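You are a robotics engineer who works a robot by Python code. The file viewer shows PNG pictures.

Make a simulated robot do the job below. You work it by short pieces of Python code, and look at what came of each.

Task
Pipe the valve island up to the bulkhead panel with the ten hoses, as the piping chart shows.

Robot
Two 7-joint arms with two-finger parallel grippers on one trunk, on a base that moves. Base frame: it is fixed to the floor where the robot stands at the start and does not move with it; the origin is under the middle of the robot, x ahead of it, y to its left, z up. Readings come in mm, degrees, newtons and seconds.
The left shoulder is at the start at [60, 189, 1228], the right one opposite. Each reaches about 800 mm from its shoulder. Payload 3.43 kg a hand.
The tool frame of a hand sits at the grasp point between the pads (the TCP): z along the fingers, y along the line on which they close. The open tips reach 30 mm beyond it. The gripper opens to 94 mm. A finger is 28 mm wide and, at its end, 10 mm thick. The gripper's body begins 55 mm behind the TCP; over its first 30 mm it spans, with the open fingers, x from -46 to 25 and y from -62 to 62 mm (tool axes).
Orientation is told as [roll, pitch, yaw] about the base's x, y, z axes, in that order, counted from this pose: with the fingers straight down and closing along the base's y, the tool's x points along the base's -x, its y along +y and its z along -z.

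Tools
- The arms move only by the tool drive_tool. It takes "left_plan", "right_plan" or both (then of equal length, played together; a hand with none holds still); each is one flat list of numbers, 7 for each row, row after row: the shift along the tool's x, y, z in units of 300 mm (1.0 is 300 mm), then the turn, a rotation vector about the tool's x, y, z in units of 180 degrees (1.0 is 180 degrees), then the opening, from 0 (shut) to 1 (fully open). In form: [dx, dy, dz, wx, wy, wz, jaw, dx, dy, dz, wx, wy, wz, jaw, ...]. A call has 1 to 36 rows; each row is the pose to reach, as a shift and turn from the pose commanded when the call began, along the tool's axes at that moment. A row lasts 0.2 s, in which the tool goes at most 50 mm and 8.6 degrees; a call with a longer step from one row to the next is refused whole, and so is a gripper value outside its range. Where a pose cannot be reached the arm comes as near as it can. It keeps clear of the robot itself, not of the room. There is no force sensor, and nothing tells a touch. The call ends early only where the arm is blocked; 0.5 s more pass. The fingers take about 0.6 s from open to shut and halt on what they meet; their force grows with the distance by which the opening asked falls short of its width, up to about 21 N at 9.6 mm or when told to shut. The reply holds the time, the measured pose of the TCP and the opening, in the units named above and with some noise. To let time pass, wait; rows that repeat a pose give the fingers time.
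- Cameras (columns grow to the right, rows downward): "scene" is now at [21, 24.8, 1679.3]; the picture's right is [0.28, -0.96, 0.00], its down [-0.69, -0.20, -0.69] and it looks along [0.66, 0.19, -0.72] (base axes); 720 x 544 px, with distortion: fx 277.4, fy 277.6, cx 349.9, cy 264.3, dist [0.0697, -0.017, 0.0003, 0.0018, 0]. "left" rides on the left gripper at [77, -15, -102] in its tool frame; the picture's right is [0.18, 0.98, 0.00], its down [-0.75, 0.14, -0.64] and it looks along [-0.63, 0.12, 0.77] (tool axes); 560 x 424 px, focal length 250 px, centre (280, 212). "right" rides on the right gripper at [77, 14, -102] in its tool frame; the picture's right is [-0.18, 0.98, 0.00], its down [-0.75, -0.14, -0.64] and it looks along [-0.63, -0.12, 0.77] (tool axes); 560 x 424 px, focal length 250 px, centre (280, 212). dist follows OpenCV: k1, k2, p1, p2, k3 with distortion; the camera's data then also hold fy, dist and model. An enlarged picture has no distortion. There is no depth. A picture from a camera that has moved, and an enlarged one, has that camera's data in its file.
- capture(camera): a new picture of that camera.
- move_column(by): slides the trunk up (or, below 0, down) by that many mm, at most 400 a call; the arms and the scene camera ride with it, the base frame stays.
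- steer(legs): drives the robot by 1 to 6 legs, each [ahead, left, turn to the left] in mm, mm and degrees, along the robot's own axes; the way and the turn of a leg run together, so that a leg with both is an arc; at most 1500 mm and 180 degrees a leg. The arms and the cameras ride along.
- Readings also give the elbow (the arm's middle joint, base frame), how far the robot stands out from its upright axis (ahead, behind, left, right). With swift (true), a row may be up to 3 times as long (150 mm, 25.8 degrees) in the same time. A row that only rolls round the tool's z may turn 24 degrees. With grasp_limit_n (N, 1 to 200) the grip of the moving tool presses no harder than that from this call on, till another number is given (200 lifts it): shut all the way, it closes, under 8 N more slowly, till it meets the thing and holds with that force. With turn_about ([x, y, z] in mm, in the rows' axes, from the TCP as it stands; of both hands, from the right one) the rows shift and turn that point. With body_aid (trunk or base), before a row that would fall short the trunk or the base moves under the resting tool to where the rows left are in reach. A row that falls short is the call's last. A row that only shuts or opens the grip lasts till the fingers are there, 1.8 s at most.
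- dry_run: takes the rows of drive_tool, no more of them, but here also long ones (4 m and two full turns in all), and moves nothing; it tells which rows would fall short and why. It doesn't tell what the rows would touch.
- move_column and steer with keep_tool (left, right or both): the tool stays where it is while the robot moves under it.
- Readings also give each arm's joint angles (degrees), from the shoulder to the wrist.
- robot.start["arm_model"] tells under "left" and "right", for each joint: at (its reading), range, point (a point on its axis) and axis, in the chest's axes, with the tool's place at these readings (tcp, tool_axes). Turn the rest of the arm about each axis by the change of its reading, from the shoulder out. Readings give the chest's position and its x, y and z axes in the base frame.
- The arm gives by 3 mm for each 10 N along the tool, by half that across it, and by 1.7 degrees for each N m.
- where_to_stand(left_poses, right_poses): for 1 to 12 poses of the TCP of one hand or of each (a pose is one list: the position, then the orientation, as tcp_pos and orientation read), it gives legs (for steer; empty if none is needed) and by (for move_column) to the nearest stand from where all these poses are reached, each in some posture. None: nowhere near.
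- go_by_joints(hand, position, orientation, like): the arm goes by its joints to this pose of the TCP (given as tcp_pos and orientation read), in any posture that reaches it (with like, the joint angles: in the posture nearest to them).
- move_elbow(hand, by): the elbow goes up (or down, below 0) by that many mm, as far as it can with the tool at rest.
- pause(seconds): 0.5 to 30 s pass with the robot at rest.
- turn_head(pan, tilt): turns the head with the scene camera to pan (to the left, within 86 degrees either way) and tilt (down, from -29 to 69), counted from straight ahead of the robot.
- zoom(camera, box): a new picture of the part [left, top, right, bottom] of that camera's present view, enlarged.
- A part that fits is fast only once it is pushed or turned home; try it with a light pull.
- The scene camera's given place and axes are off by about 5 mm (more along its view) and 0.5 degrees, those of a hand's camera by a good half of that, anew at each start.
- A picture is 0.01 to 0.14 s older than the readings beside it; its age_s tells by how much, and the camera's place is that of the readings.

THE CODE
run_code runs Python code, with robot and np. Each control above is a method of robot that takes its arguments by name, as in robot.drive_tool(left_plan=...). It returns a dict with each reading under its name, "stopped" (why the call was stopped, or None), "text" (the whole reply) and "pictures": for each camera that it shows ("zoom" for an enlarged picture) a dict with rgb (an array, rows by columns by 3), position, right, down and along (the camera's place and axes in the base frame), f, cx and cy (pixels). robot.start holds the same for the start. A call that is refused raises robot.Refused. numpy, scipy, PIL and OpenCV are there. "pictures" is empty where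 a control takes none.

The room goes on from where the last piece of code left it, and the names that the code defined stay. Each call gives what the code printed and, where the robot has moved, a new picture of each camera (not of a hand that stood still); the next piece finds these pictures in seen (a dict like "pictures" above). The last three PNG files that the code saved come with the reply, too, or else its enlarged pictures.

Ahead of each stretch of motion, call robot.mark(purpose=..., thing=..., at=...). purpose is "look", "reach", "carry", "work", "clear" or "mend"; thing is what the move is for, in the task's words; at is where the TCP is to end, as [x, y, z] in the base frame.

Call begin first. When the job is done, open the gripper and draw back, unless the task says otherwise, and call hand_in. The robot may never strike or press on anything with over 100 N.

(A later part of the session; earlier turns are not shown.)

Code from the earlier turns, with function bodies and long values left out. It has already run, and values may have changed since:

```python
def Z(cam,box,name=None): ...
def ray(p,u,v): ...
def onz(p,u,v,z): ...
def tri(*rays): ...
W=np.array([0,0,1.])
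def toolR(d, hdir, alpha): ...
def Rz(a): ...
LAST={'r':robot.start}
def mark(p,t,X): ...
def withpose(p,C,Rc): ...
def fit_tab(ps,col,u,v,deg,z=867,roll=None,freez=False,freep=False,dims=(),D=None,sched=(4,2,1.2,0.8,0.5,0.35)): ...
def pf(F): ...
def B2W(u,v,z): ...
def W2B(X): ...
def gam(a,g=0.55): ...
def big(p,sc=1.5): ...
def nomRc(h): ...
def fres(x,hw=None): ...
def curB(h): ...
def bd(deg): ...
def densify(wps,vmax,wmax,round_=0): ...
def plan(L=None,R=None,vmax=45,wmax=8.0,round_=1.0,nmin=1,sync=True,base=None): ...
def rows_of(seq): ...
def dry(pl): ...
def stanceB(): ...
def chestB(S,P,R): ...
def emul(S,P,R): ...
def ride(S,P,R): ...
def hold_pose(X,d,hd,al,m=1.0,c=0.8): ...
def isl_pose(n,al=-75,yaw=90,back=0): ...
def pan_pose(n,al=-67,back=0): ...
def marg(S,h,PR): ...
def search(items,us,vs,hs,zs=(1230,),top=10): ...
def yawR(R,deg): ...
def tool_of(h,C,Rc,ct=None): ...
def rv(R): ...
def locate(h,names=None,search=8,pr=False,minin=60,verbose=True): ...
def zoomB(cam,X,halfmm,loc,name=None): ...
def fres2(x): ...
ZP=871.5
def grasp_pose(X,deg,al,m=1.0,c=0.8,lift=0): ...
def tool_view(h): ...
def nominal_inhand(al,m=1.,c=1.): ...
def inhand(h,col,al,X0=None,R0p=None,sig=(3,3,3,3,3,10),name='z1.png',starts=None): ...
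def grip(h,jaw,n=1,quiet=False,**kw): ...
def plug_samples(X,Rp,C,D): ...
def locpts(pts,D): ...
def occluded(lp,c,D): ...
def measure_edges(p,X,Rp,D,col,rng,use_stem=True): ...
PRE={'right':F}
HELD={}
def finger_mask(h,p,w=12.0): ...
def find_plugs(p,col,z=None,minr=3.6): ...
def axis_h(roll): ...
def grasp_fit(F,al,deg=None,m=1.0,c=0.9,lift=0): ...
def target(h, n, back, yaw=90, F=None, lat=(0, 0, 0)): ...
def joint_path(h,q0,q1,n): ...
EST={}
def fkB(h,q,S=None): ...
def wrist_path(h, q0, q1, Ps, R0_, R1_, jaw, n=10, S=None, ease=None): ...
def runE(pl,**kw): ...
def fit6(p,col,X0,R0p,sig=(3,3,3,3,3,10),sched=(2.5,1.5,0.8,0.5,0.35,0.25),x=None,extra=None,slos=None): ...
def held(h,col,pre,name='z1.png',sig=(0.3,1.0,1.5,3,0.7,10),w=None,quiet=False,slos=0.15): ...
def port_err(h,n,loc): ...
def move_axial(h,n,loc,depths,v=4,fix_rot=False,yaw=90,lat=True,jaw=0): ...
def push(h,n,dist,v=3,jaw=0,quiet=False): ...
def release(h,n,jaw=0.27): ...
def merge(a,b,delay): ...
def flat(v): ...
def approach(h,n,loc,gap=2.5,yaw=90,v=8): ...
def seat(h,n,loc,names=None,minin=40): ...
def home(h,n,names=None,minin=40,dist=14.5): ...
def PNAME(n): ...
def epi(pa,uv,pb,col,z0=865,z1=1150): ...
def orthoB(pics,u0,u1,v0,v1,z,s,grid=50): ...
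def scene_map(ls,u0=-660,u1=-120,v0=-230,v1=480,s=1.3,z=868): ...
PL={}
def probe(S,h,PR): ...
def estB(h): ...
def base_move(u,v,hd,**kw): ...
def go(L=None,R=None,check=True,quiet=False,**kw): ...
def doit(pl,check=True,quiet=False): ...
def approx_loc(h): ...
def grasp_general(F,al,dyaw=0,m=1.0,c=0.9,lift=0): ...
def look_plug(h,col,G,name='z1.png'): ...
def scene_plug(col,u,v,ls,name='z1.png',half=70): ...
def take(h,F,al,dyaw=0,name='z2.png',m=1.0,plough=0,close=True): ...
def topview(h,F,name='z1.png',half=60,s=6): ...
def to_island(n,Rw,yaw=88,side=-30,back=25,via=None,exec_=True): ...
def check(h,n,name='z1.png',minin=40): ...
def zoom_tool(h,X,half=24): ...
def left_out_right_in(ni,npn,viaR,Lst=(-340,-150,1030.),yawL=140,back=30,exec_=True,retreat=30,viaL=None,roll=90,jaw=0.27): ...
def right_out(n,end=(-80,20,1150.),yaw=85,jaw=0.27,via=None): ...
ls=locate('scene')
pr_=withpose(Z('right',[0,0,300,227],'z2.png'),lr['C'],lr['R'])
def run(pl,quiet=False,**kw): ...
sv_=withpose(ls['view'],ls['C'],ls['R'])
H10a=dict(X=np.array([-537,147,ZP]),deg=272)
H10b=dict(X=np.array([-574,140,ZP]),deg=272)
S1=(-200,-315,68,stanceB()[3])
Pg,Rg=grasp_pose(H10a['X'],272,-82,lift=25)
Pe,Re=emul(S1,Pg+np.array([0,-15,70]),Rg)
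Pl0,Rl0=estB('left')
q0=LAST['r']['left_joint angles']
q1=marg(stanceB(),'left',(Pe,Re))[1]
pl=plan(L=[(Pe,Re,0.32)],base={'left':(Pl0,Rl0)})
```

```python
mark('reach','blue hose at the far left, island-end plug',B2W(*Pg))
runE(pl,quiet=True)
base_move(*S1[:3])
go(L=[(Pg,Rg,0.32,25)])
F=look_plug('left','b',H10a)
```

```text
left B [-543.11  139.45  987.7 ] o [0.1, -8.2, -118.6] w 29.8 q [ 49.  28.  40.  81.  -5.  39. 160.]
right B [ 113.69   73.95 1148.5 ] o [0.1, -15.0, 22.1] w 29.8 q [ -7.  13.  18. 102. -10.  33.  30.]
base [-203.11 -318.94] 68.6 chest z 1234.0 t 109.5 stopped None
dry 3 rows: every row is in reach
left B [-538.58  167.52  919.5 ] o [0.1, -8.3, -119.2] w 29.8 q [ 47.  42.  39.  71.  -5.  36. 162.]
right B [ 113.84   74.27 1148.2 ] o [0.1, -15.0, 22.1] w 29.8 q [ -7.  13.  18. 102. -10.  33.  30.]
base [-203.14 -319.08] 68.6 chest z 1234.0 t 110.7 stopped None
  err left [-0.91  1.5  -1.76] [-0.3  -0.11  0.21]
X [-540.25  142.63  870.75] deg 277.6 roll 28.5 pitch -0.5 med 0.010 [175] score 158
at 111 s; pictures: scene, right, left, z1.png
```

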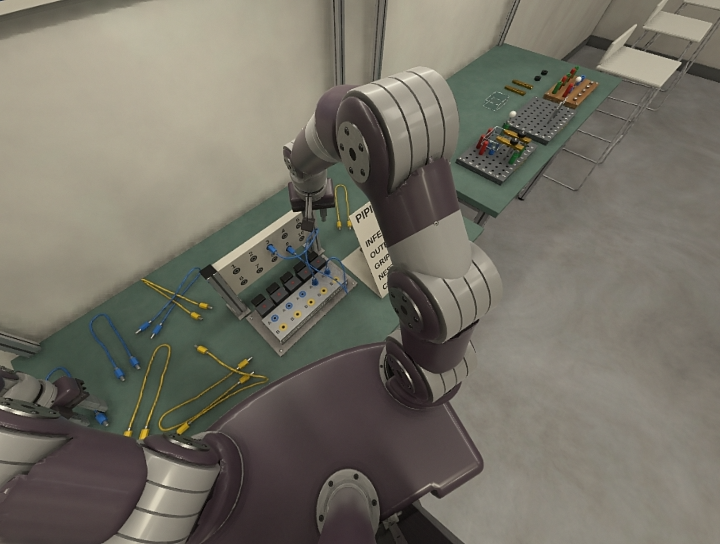

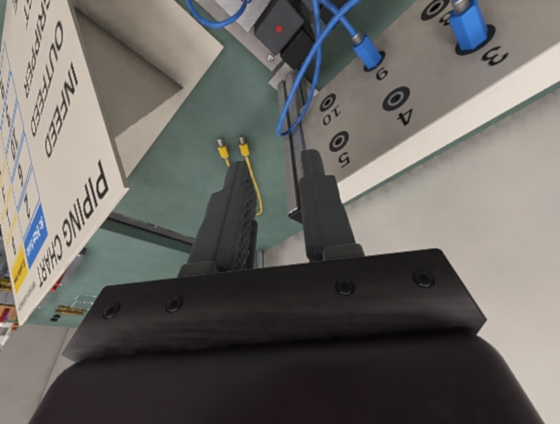

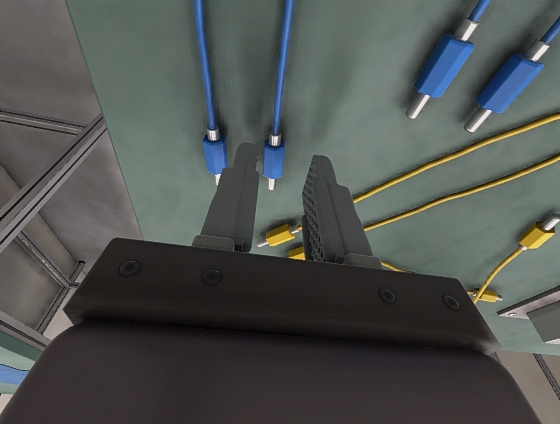

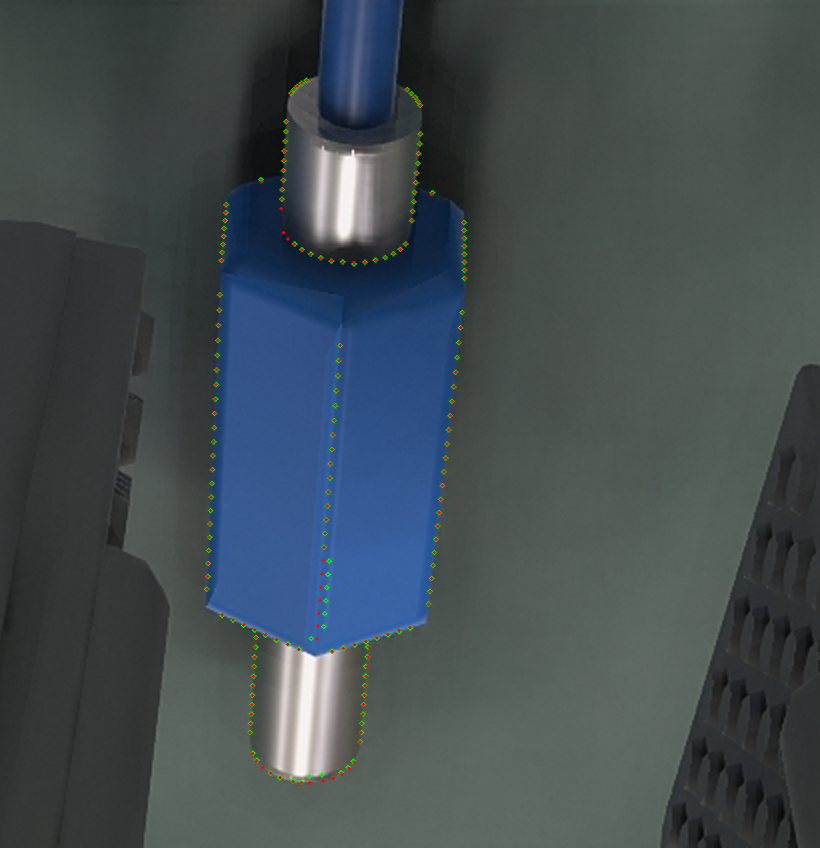

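```python
lr=locate('right');pq=withpose(lr['view'],lr['C'],lr['R'])
print('apex',tri(ray(pq,281,134),ray(pr_,226,373)))
take('left',F,-78,dyaw=-1.5,name=None)
P1,R1=EST['left']
mark('carry','blue hose, island-end plug',B2W(-570,-165,1060))
go(L=[(P1+35*W,R1,0,20),(np.array([-520,60,1020.]),Rz(-15)@R1,0),(np.array([-570,-165,1060.]),Rz(-30)@R1,0)],vmax=35)
HELD['left']=held('left','b',PRE['left'],name='z2.png')
```

```text
right ['P3', 'P4', 'P9', 'P5', 'P10'] rms 0.003 TCP [ 115.26   72.48 1151.42] | -reading [ 1.42 -1.79  3.22] [ 0.09  0.16 -0.26] | -camgiven [ 2.3  -2.34  2.76] [-0.18  0.02 -0.02]
apex (array([ 152.19,  118.01, 1014.69]), [1.95, 1.95])
dry 2 rows: every row is in reach
inhand left dx [-0.29 -0.39 -0.55 -0.55  0.4   0.68] X [-14.6   -0.01  29.37] tip [-29.29   0.49  32.35] alpha -78.5 med 0.012 n 174 score 161
left B [-543.32  164.16  894.9 ] o [-0.1, -11.6, -115.3] w 12.2 q [ 47.  48.  37.  66.  -6.  39. 166.]
right B [ 113.79   74.36 1148.2 ] o [0.1, -15.0, 22.1] w 29.8 q [ -7.  13.  18. 102. -10.  33.  30.]
base [-203.14 -319.08] 68.6 chest z 1234.0 t 112.2 stopped None
held left dx [-0.14  0.8   0.39  0.57  0.15 -0.78] X [-15.14  -0.14  28.66] tip [-29.81  -0.1   31.79] alpha -78.0 med 0.012 n 87 score 77
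dry 13 rows: every row is in reach
left B [-570.98 -164.24 1059.2 ] o [0.1, -11.5, -145.5] w 12.1 q [ 94.  -8.  41. 130. -36.  19. 118.]
right B [ 113.86   74.05 1148.3 ] o [0.1, -15.0, 22.1] w 29.8 q [ -7.  12.  21. 100. -10.  33.  30.]
base [-203.14 -319.08] 68.6 chest z 1236.8 t 115.5 stopped None
  err left [-0.98  0.76 -0.8 ] [-0.05 -0.09 -0.21]
held left dx [-0.12  0.72  0.4   0.94  0.27 -0.71] X [-15.14  -0.12  28.75] tip [-29.79  -0.05  31.97] alpha -77.6 med 0.019 n 82 score 66
at 116 s; pictures: scene, left, z2.png
```

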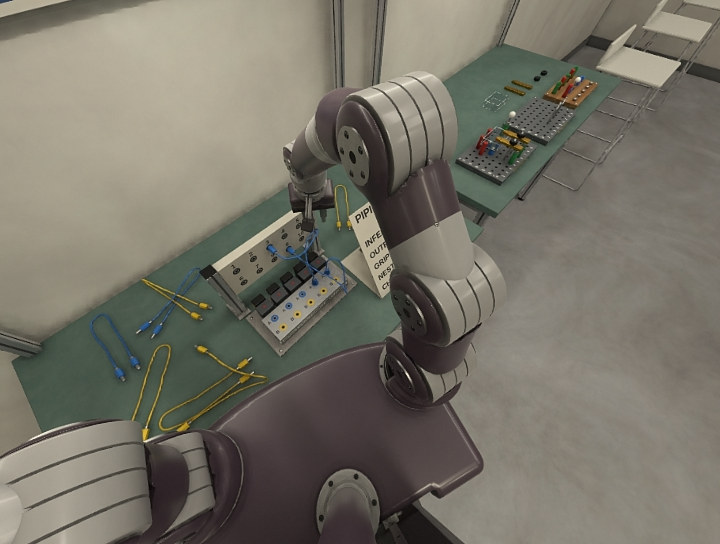

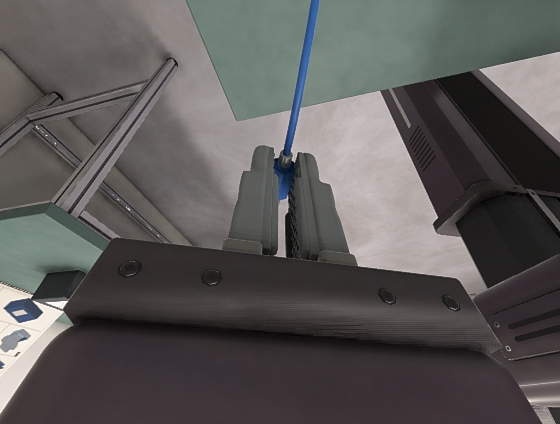

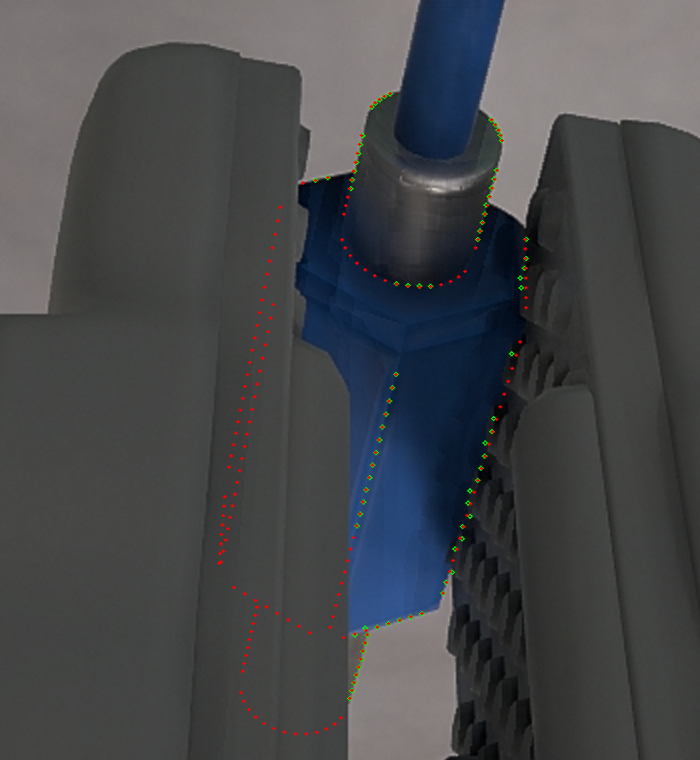

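```python
S2=(-310,-375,115,stanceB()[3])
Pe,Re=emul(S2,np.array([-410,0,1150.]),toolR(bd(120),W,-67));print(Pe,marg(S2,'left',estB('left')),probe(S2,'left',estB('left')))
mark('reach','blue hose, panel-end plug',B2W(-410,0,1150))
go(R=[(Pe,Re,0.32)],quiet=True)
base_move(*S2[:3],keep_tool='left')
ls=locate('scene')
```

```text
[  -0.53   11.94 1150.  ] (np.float64(16.32606480339217), array([-14.89,  -1.  ,  43.88, 111.94, -11.12,  35.26, 155.67])) ok
dry 3 rows: every row is in reach
left B [-571.38 -165.31 1058.6 ] o [0.0, -11.7, -145.1] w 12.1 q [-15.   0.  41. 115. -11.  34. 156.]
right B [-409.06    3.13 1148.4 ] o [0.2, -22.9, 88.7] w 29.8 q [-25.  -9.  32. 119. -24.  18.  41.]
base [-311.72 -373.05] 115.4 chest z 1237.0 t 124.4 stopped None
scene ['A1', 'B1', 'B2'] rms 0.003 [-0.1   4.62 -2.66] [ 0.05 -0.22 -0.13]
at 124 s; pictures: scene, right, 980_zoom.png, 981_zoom.png, 982_zoom.png
```

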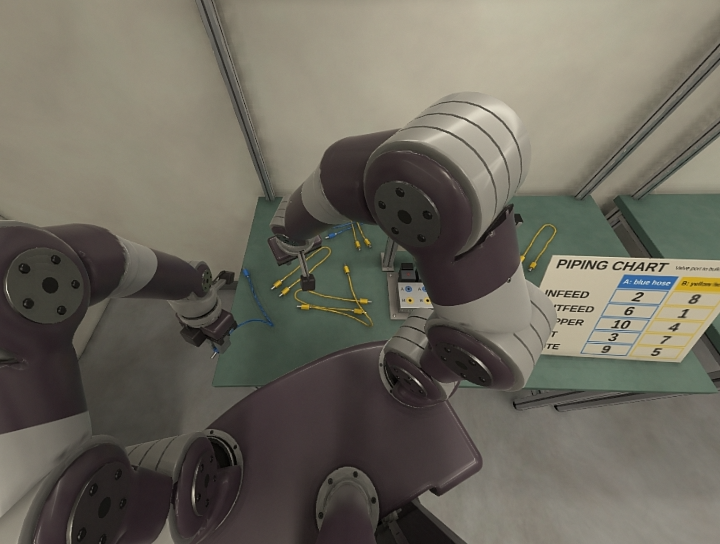

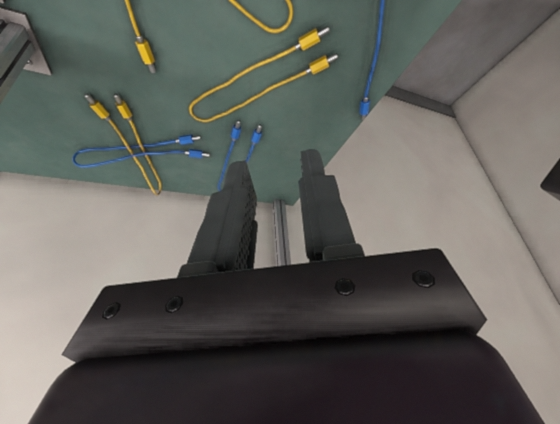

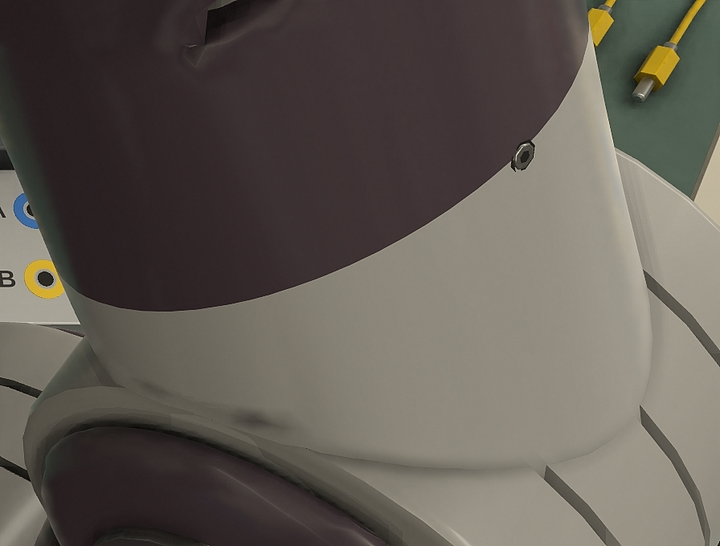

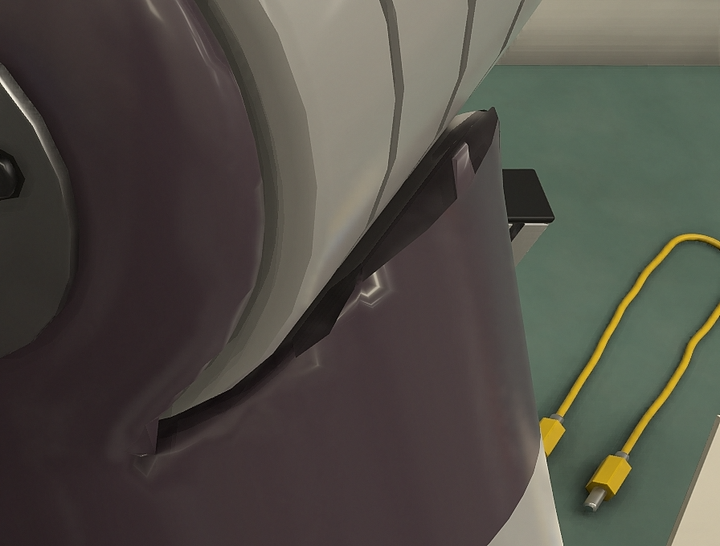

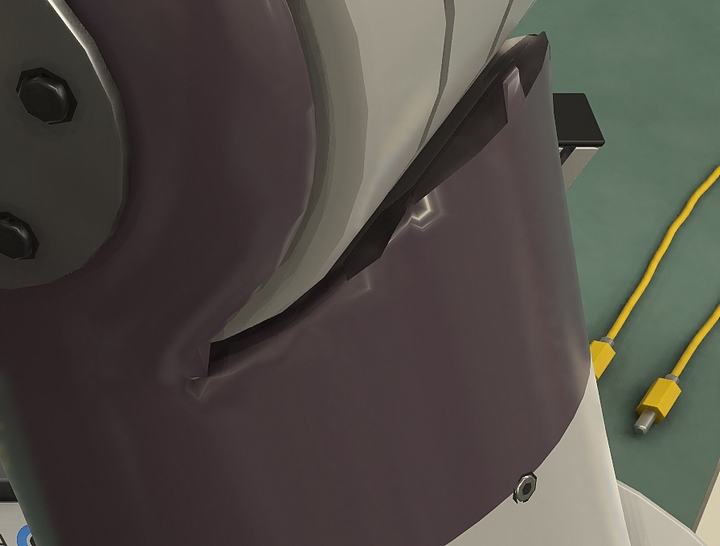

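```python
G=scene_plug('b',-605,110,ls,name='z1.png',half=50)
Pg,Rg=grasp_general(G,-67,lift=25);print(marg(stanceB(),'right',(Pg,Rg)),marg(stanceB(),'right',(Pg-25*W,Rg)))
pl=plan(R=[(Pg+np.array([25,-15,70]),Rg,0.32),(Pg,Rg,0.32,25),(Pg-25*W,Rg,0.32,25)],base={'right':estB('right')});d=dry(pl)
```

```text
[[-633.  127.  123.  354.]]
X [-632.08  124.97  871.  ] deg 121.9 roll 0.4 pitch -0.0 med 0.029 [188] score 139
(np.float64(37.194143268073276), array([-30.99,  65.  ,  11.19,  67.81, -32.62,  17.51,  54.18])) (np.float64(38.226742502829765), array([-30.99,  68.  ,  13.32,  63.57, -34.19,  16.77,  55.82]))
dry 10 rows: every row is in reach
at 124 s; pictures: scene, z1.png
```

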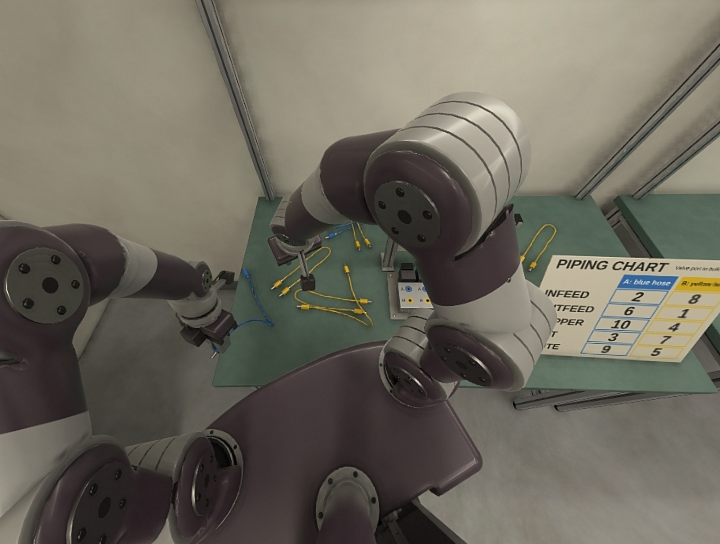

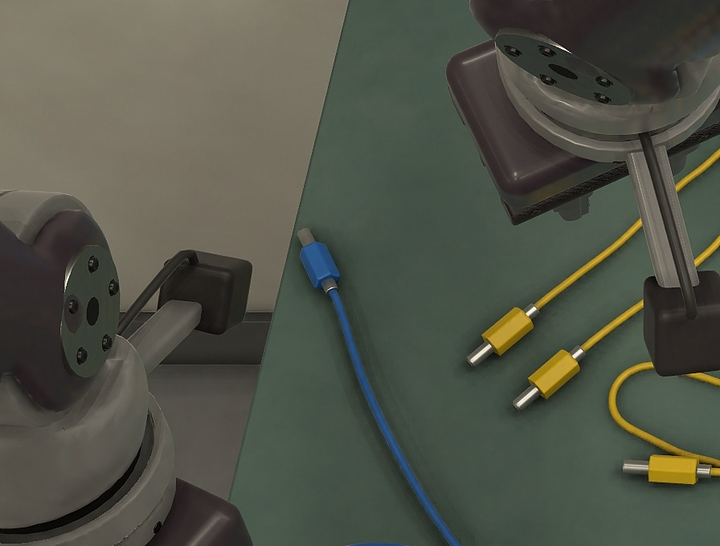

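```python
mark('reach','blue hose, panel-end plug',B2W(*Pg))
go(R=[(Pg+np.array([25,-15,70]),Rg,0.32),(Pg,Rg,0.32,25)])
F=look_plug('right','b',G)
take('right',F,-67.5,m=0.7)
```

```text
dry 9 rows: every row is in reach
left B [-571.62 -165.68 1058.7 ] o [0.0, -11.7, -145.1] w 12.1 q [-15.   0.  41. 115. -11.  34. 156.]
right B [-617.92  102.69  922.  ] o [-0.1, -23.1, 90.5] w 29.8 q [-32.  58.  28.  56. -29.  20.  51.]
base [-311.72 -373.05] 115.4 chest z 1236.0 t 126.8 stopped None
  err right [ 0.64 -0.52 -1.36] [ 0.13 -0.03 -0.  ]
X [-633.18  121.94  869.95] deg 121.9 roll 0.5 pitch -0.5 med 0.017 [190] score 168
dry 3 rows: every row is in reach
inhand right dx [ 0.45 -0.73  0.23  0.04 -0.07  0.01] X [-12.71   0.03  35.55] tip [-26.57   0.01  41.29] alpha -67.5 med 0.019 n 127 score 104
left B [-571.72 -165.51 1058.6 ] o [0.0, -11.7, -145.1] w 12.1 q [-15.   0.  41. 115. -11.  34. 156.]
right B [-620.81   99.76  895.  ] o [-0.3, -22.0, 90.6] w 13.8 q [-32.  63.  26.  53. -28.  20.  50.]
base [-311.72 -373.05] 115.4 chest z 1236.0 t 129.1 stopped None
held right dx [ -0.03   0.92   0.29   0.17  -0.55 -28.88] X [-13.33  -0.03  34.81] tip [-27.17  -0.17  40.59] alpha -67.3 med 0.015 n 82 score 71
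at 129 s; pictures: scene, right, z1.png, z2.png
```

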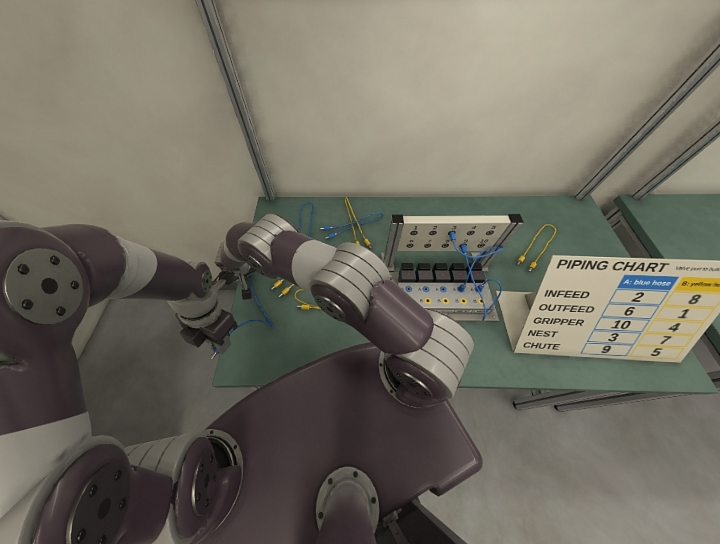

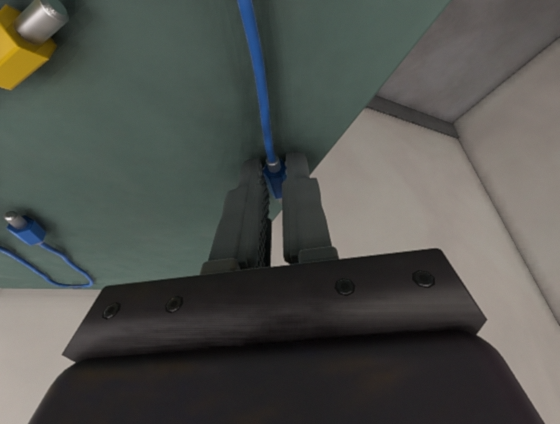

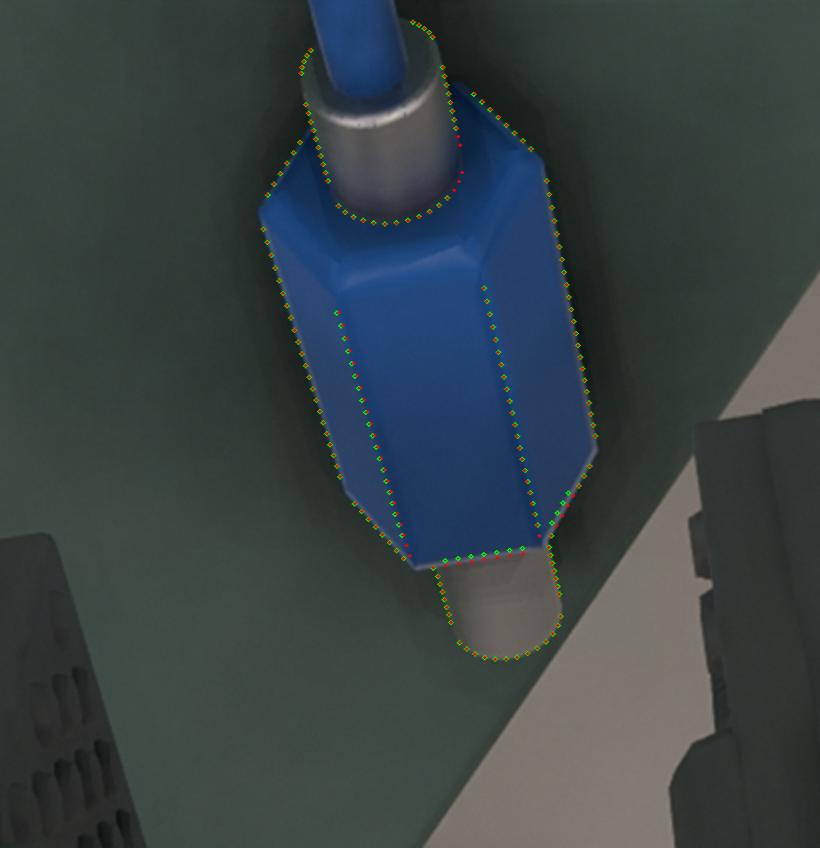

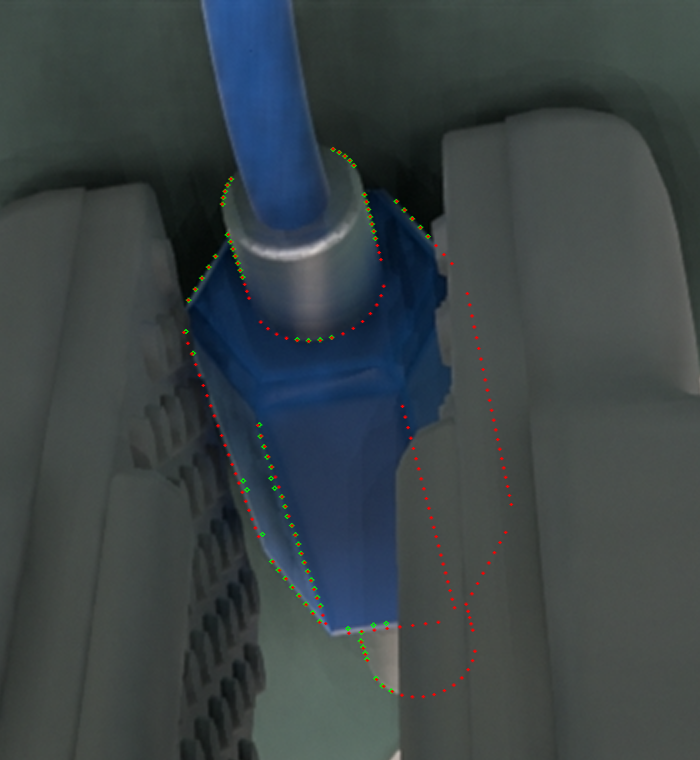

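```python
P1,R1=EST['right'];Pl,Rl=estB('left')
mark('carry','blue hose to GRIPPER A',B2W(-330,50,1190))
go(R=[(P1+35*W,R1,0,20),(np.array([-500,90,1080.]),Rz(-20)@R1,0),(np.array([-330,60,1190.]),Rz(-50)@R1,0)],L=[(np.array([-540,-90,1090.]),Rz(-45)@Rl,0)],vmax=40)
base_move(-198,-478,100)
Pw,Rw=hold_pose(np.array([90,90,1210.]),bd(60),W,-67.5)
if to_island('A3',[(Pw,Rw,0,20)],side=-15): ll=check('left','A3')
```

```text
dry 12 rows: every row is in reach
left B [-540.41  -89.93 1089.7 ] o [-0.2, -11.4, 169.8] w 12.1 q [-26.   4.  37. 106. -17.  39. 126.]
right B [-329.97   60.31 1189.5 ] o [0.3, -22.0, 40.5] w 13.8 q [-15. -12.  35. 107. -29.  41.  78.]
base [-311.72 -373.05] 115.4 chest z 1238.8 t 132.7 stopped None
  err left [-0.41  0.07 -0.3 ] [ 0.29 -0.21 -0.14]
  err right [ 0.03  0.31 -0.5 ] [0.07 0.27 0.09]
left B [-343.21 -144.48 1090.7 ] o [-0.2, -11.6, 154.5] w 12.1 q [-26.   4.  36. 105. -17.  39. 126.]
right B [-101.27  -55.27 1189.  ] o [0.3, -22.0, 25.3] w 13.8 q [-15. -12.  35. 107. -29.  41.  79.]
base [-193.68 -481.42] 100.0 chest z 1238.6 t 134.6 stopped None
margin 20.359597919854252 [-64.93  56.    47.61  45.4   63.24 -60.88 151.64]
dry 18 rows: every row is in reach
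left B [ -2.48  14.75 953.2 ] o [-1.9, 77.6, -125.0] w 12.1 q [-65.  92. -12.  75.  61. -64. 158.]
right B [  75.62   69.34 1234.1 ] o [0.1, -22.4, 28.8] w 13.8 q [ 18.  10.  19.  90. -12.  41.  29.]
base [-193.78 -481.25] 100.0 chest z 1241.8 t 140.3 stopped None
  err left [-1.84  1.57 -2.76] [0.01 0.13 0.25]
  err right [-1.67  1.35 -2.27] [-0.04  0.13  0.24]
held left dx [-0.16  0.34  0.21  1.09 -0.01 -0.15] X [-14.87  -0.16  29.08] tip [-29.51  -0.16  32.34] alpha -77.5 med 0.020 n 73 score 59
left ['A1', 'B1', 'A2', 'P7', 'P8', 'P9', 'A5', 'B5', 'P10'] rms 0.009 TCP [ -0.6   14.3  954.97] | -reading [ 1.88 -0.46  1.77] [ 0.19 -0.07 -0.7 ] | -camgiven [ 1.09 -1.71  1.06] [-0.02 -0.05 -0.5 ]
port A3 tip lateral [0.1  1.66 0.  ] depth -9.30 tilt [ 0.36  0.35 -0.  ]
at 140 s; pictures: scene, right, left, z1.png
```

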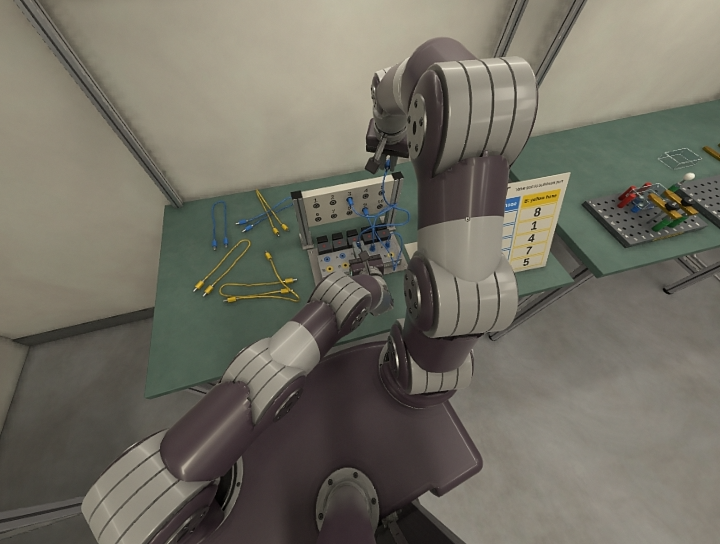

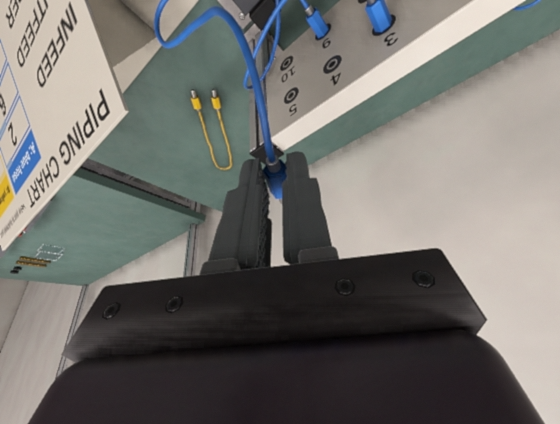

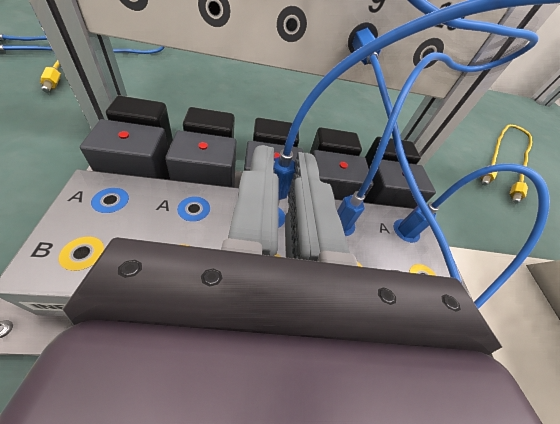

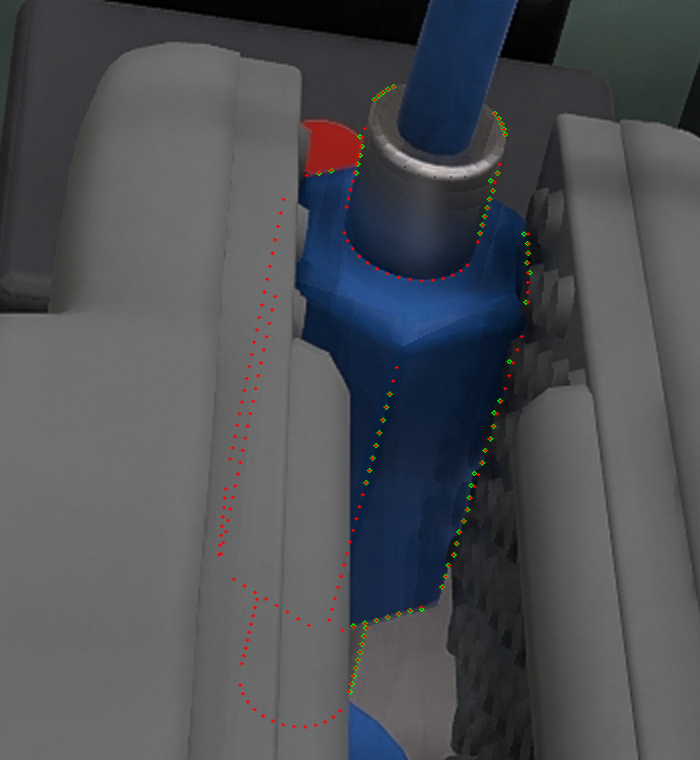

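```python
ll,ok=seat('left','A3',ll);print(ok)
lr=locate('right');ls=locate('scene')
ps=zoomB('scene',np.array([70,40,1050.]),140,ls,'z1.png')
pr_=withpose(Z('right',[100,0,400,227],'z2.png'),lr['C'],lr['R'])
```

```text
left ['A1', 'B1', 'A2', 'B2', 'A4', 'B4', 'P9', 'A5', 'B5', 'P10'] rms 0.009 TCP [ -0.66  12.71 938.99] | -reading [ 0.47 -2.52  1.99] [ 0.21 -0.09 -0.72] | -camgiven [ 1.84 -2.42  1.83] [ 0.08 -0.1  -0.44]
port A3 tip lateral [0.03 0.33 0.  ] depth 6.50 tilt [ 0.78  0.3  -0.  ]
left ['A1', 'B1', 'A2', 'B2', 'A4', 'B4', 'A5', 'B5'] rms 0.017 TCP [ -0.65  12.38 930.37] | -reading [ 0.82 -1.11  0.77] [ 0.11 -0.04 -0.56] | -camgiven [ 1.48 -2.15  0.83] [-0.04  0.02 -0.6 ]
port A3 tip lateral [0.09 0.42 0.  ] depth 14.81 tilt [ 1.45  0.1  -0.  ]
left ['A1', 'B1', 'A2', 'B2', 'A4', 'B4', 'A5', 'B5'] rms 0.010 TCP [ -0.73  12.78 930.77] | -reading [ 0.83 -1.24  0.67] [ 0.36 -0.09 -0.4 ] | -camgiven [ 1.15 -2.81  1.44] [ 0.3  -0.13 -0.53]
port A3 tip lateral [0.01 0.31 0.  ] depth 14.79 tilt [ 0.62  0.28 -0.  ]
left B [ -1.57  14.02 930.1 ] o [-1.7, 77.7, -125.1] w 12.1 q [-66.  96. -12.  71.  61. -64. 158.]
right B [  76.22   69.12 1233.5 ] o [0.2, -22.3, 28.7] w 13.8 q [ 18.  10.  19.  90. -12.  41.  29.]
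base [-193.78 -481.25] 100.0 chest z 1240.0 t 143.5 stopped None
True
right ['P3', 'P4', 'P9', 'P5', 'P10'] rms 0.002 TCP [  78.37   67.58 1236.02] | -reading [ 2.15 -1.54  2.52] [ 0.06  0.02 -0.41] | -camgiven [ 2.99 -2.71  2.98] [-0.08 -0.04 -0.03]
scene ['A1', 'B1', 'P1', 'P6', 'A2', 'B2', 'P2', 'P7', 'P3', 'P8', 'A4', 'B4', 'P4', 'P9', 'A5', 'B5', 'P5', 'P10'] rms 0.007 [ 1.42  2.91 -2.64] [ 0.08 -0.16 -0.13]
at 143 s; pictures: scene, left, z1.png, z2.png
```

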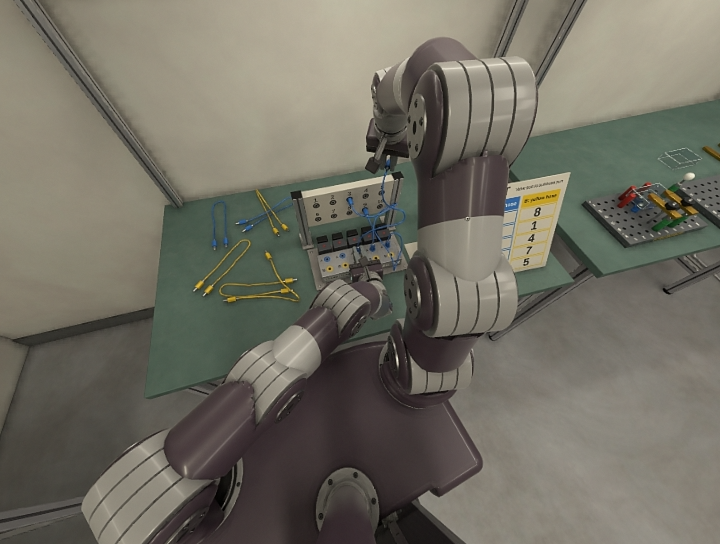

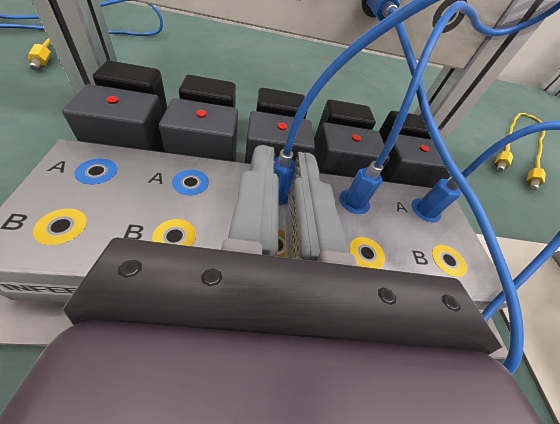

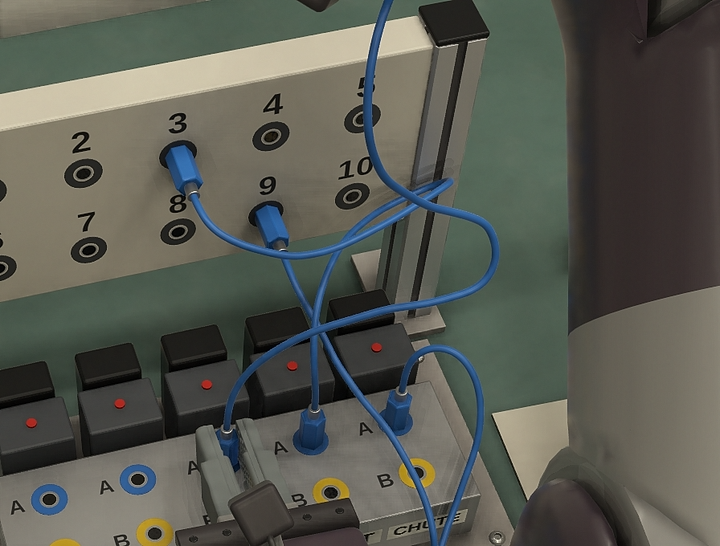

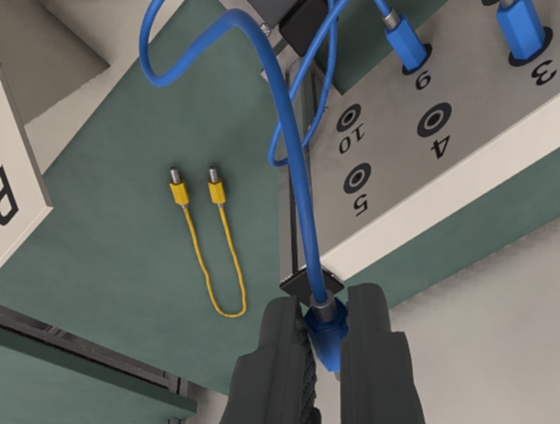

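```python
pr_=withpose(Z('right',[220,0,400,136]),lr['C'],lr['R'])
pl_=withpose(Z('left',[360,0,560,151]),ll['C'],ll['R'])
print('far')
for uv in [(321,290),(331,262),(346,236),(366,215),(390,202),(415,192),(440,183)]: print(uv,epi(ps,uv,pr_,'b',960,1060),epi(ps,uv,pl_,'b',960,1060))
print('near')
for uv in [(250,249),(290,254),(320,251),(370,232),(400,216),(432,197),(450,183)]: print(uv,epi(ps,uv,pr_,'b',960,1060))
```

```text
far
(321, 290) [array([ 74., 100., 967.])] [array([ 64.,  75., 998.]), array([ 71.,  93., 975.])]
(331, 262) [array([  72.,   85., 1008.])] [array([  72.,   85., 1008.]), array([ 77.,  98., 992.]), array([ 86., 118., 967.])]
(346, 236) [array([  76.,   78., 1035.]), array([  86.,  100., 1008.]), array([ 89., 109., 998.])] [array([ 98., 127., 976.]), array([ 99., 130., 973.]), array([102., 136., 966.])]
(366, 215) [array([  85.,   76., 1050.]), array([ 102.,  113., 1008.])] [array([ 105.,  119., 1000.])]
(390, 202) [array([ 100.,   82., 1050.]), array([122., 127., 998.])] [array([124., 132., 993.])]
(415, 192) [array([ 129.,  112., 1019.]), array([142., 139., 989.])] [array([140., 134., 994.]), array([141., 137., 991.])]
(440, 183) [array([ 140.,  106., 1029.]), array([ 153.,  131., 1000.]), array([159., 142., 988.]), array([166., 155., 974.])] [array([ 153.,  130., 1001.])]
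near
(250, 249) []
(290, 254) [array([  52.,   96., 1008.])]
(320, 251) [array([  62.,   78., 1027.])]
(370, 232) [array([  93.,   87., 1024.]), array([113., 129., 974.])]
(400, 216) [array([ 107.,   81., 1039.]), array([138., 144., 964.])]
(432, 197) [array([ 137.,  106., 1019.]), array([156., 142., 977.])]
(450, 183) [array([ 153.,  118., 1013.]), array([ 158.,  128., 1002.]), array([178., 164., 961.])]
at 143 s; pictures: 1089_zoom.png, 1090_zoom.png
```

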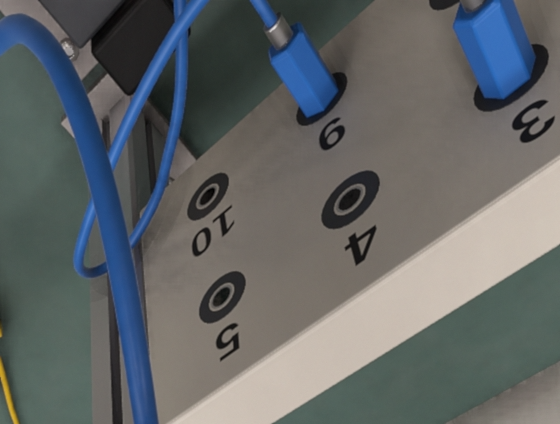

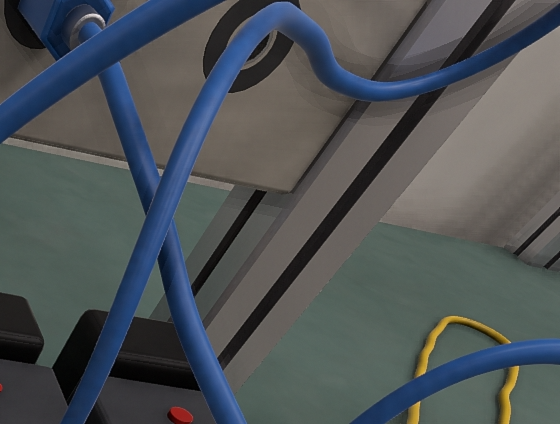

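```python
Pl0,Rl0=EST['left'];Pl0=Pl0-3*W
Pb=Pl0-30*flat(Rl0[:,2])+6*W
Lw=np.array([-95,-35,1000.]);Rlw=Rz(-14)@Rl0
print(marg(stanceB(),'left',(Lw,Rlw)))
plL=plan(L=[(Pb,Rl0,0.27,15),(Pb+np.array([-35,-12,35]),Rl0,0.27),(Lw,Rlw,0.27)],base={'left':(Pl0,Rl0)},round_=0.7);plL['left']=[(P,R,0.27) for P,R,j in plL['left']]
HELD['right']=held('right','b',PRE['right'],name=None)
Pp,Rp_=target('right','P10',26,lat=(-22,0,48));print(Pp,marg(stanceB(),'right',target('right','P10',0)))
EST['right']=(lr['P'],lr['Rt'])
plR=plan(R=[(Pp+np.array([5,-35,80]),Rz(-8)@Rp_,0),(Pp+np.array([0,-8,25]),Rp_,0),(Pp,Rp_,0,15)],vmax=30,base={'right':estB('right')})
pl=merge(plL,plR,3);d=dry(pl)
if 'every row' in d['text']:
    mark('clear','blue hose in GRIPPER A',B2W(*Lw));release('left','A3')
    mark('carry','blue hose to bulkhead port 10',B2W(*Pp));runE(pl)
    lr=check('right','P10');ll=locate('left')
    zoomB('left',np.array([100,110,1000.]),70,ll,'z2.png')
```

```text
(np.float64(2.9853243213930227), array([-56.07,  26.  ,  92.01,  39.56,  34.51, -58.72, 166.87]))
held right dx [  0.15   0.84   0.33   0.17  -0.09 -29.56] X [-13.33   0.15  34.9 ] tip [-27.17   0.12  40.68] alpha -67.3 med 0.017 n 81 score 66
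[  82.19   89.19 1068.86] (np.float64(40.48808791906107), array([ 25.84,  41.  ,  18.98,  84.93,  24.96,  14.51, -39.  ]))
dry 10 rows: every row is in reach
left B [-95.74 -33.03 996.4 ] o [-0.7, 77.5, -137.9] w 25.9 q [-57.  34.  71.  62.  34. -67. 173.]
right B [  82.22   90.   1066.8 ] o [-0.3, -22.7, 59.1] w 13.8 q [ 24.  28.  22.  94.  21.  15. -34.]
base [-193.78 -481.25] 100.0 chest z 1237.7 t 147.8 stopped None
  err left [-0.74  1.97 -3.6 ] [-0.34 -0.11  0.63]
  err right [ 0.03  0.81 -2.06] [ 0.04 -0.28  0.3 ]
held right dx [  0.07   0.87   0.29   0.13  -0.23 -28.83] X [-13.31   0.07  34.86] tip [-27.16   0.01  40.63] alpha -67.4 med 0.026 n 77 score 60
right ['P6', 'P2', 'P7', 'P3', 'P8', 'P4', 'P9'] rms 0.007 TCP [  82.81   88.29 1068.6 ] | -reading [ 0.59 -1.72  1.8 ] [-0.    0.03 -0.5 ] | -camgiven [ 1.23 -2.29  1.98] [ 0.05 -0.22  0.  ]
port P10 tip lateral [-21.    0.   47.8] depth -11.92 tilt [ 0.07  0.   -0.35]
left ['P6', 'A2', 'P7', 'P8', 'A4', 'B4', 'P9', 'A5', 'B5', 'P10'] rms 0.006 TCP [-94.63 -34.96 998.28] | -reading [ 1.12 -1.93  1.88] [ 0.11 -0.11 -0.67] | -camgiven [ 0.56 -1.6   2.17] [-0.1  -0.06 -0.57]
at 148 s; pictures: scene, right, left, z1.png, z2.png
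```

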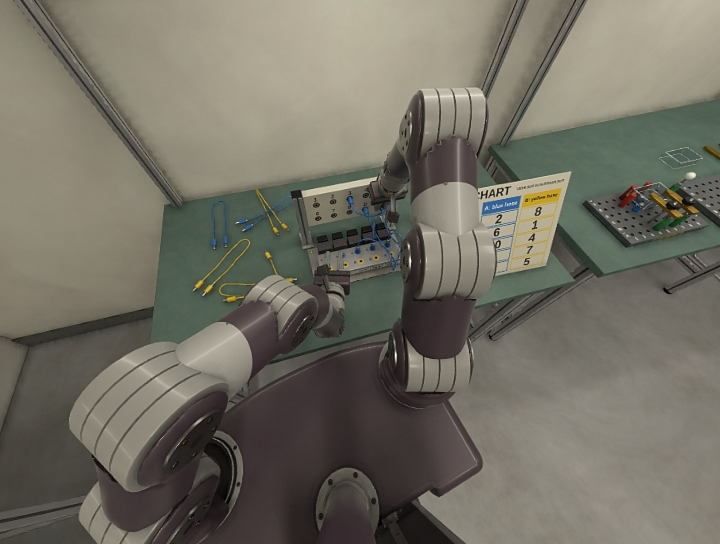

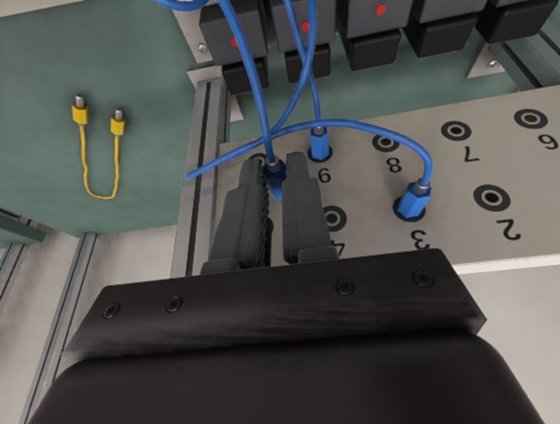

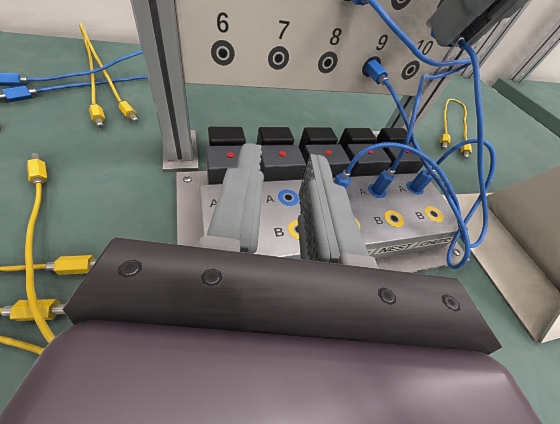

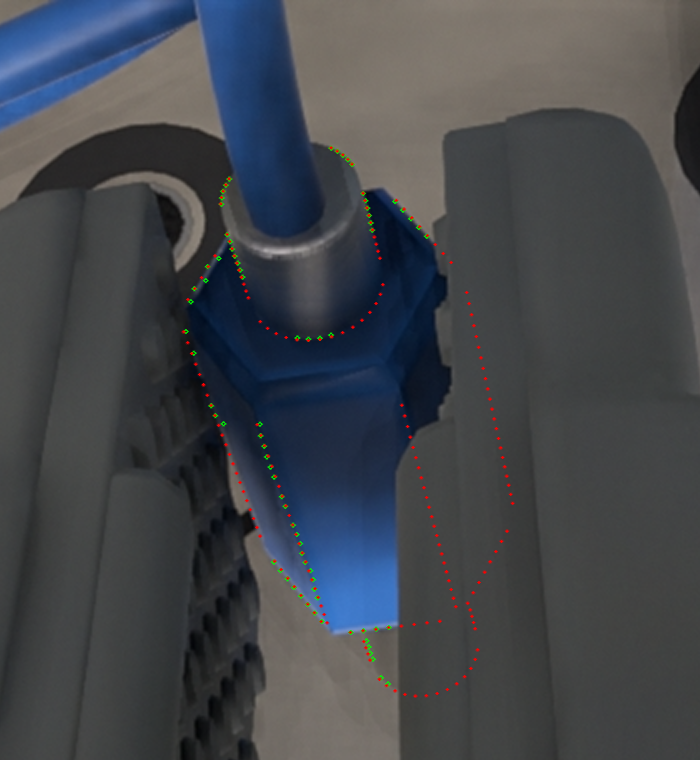

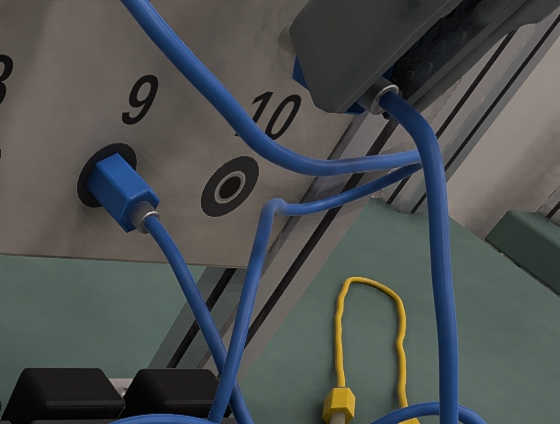

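```python
EST['right']=(lr['P'],lr['Rt'])
T=lambda b,du,dz: target('right','P10',15+b,lat=(du,0,dz))+(0,)
go(R=[T(3,-22,40)+(12,),T(3,-22,0)+(10,),T(3,0,0)+(8,)],round_=0.4)
lr=check('right','P10',name=None);ll=locate('left')
zoomB('left',np.array([100,110,990.]),50,ll,'z2.png')
Z('right',[170,90,370,241],'z1.png')
```

```text
dry 8 rows: every row is in reach
left B [-95.52 -33.01 996.3 ] o [-0.8, 77.5, -138.0] w 25.9 q [-57.  34.  71.  62.  34. -67. 173.]
right B [ 101.46   99.75 1018.8 ] o [-0.2, -22.6, 59.4] w 13.8 q [ 26.  34.  27.  86.  29.  13. -45.]
base [-193.78 -481.25] 100.0 chest z 1237.7 t 149.7 stopped None
  err right [-2.72  2.51 -2.05] [-0.03 -0.18  0.49]
held right dx [ 0.03  0.88  0.34  0.33 -0.39 31.35] X [-13.36   0.03  34.86] tip [-27.18  -0.07  40.68] alpha -67.2 med 0.022 n 64 score 53
right ['P7', 'P3', 'P8', 'P9'] rms 0.006 TCP [ 102.92   97.85 1021.83] | -reading [ 1.46 -1.9   3.03] [-0.24  0.12 -0.33] | -camgiven [ 0.54 -1.09  3.12] [-0.28  0.   -0.09]
port P10 tip lateral [-1.25  0.    0.75] depth -2.47 tilt [-0.47  0.   -0.  ]
left ['P6', 'A2', 'P7', 'P8', 'A4', 'B4', 'P9', 'A5', 'B5', 'P10'] rms 0.005 TCP [-94.55 -35.16 998.28] | -reading [ 0.97 -2.15  1.98] [ 0.12 -0.13 -0.66] | -camgiven [ 0.39 -1.73  2.27] [-0.09 -0.07 -0.56]
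at 150 s; pictures: scene, right, z2.png, z1.png
```

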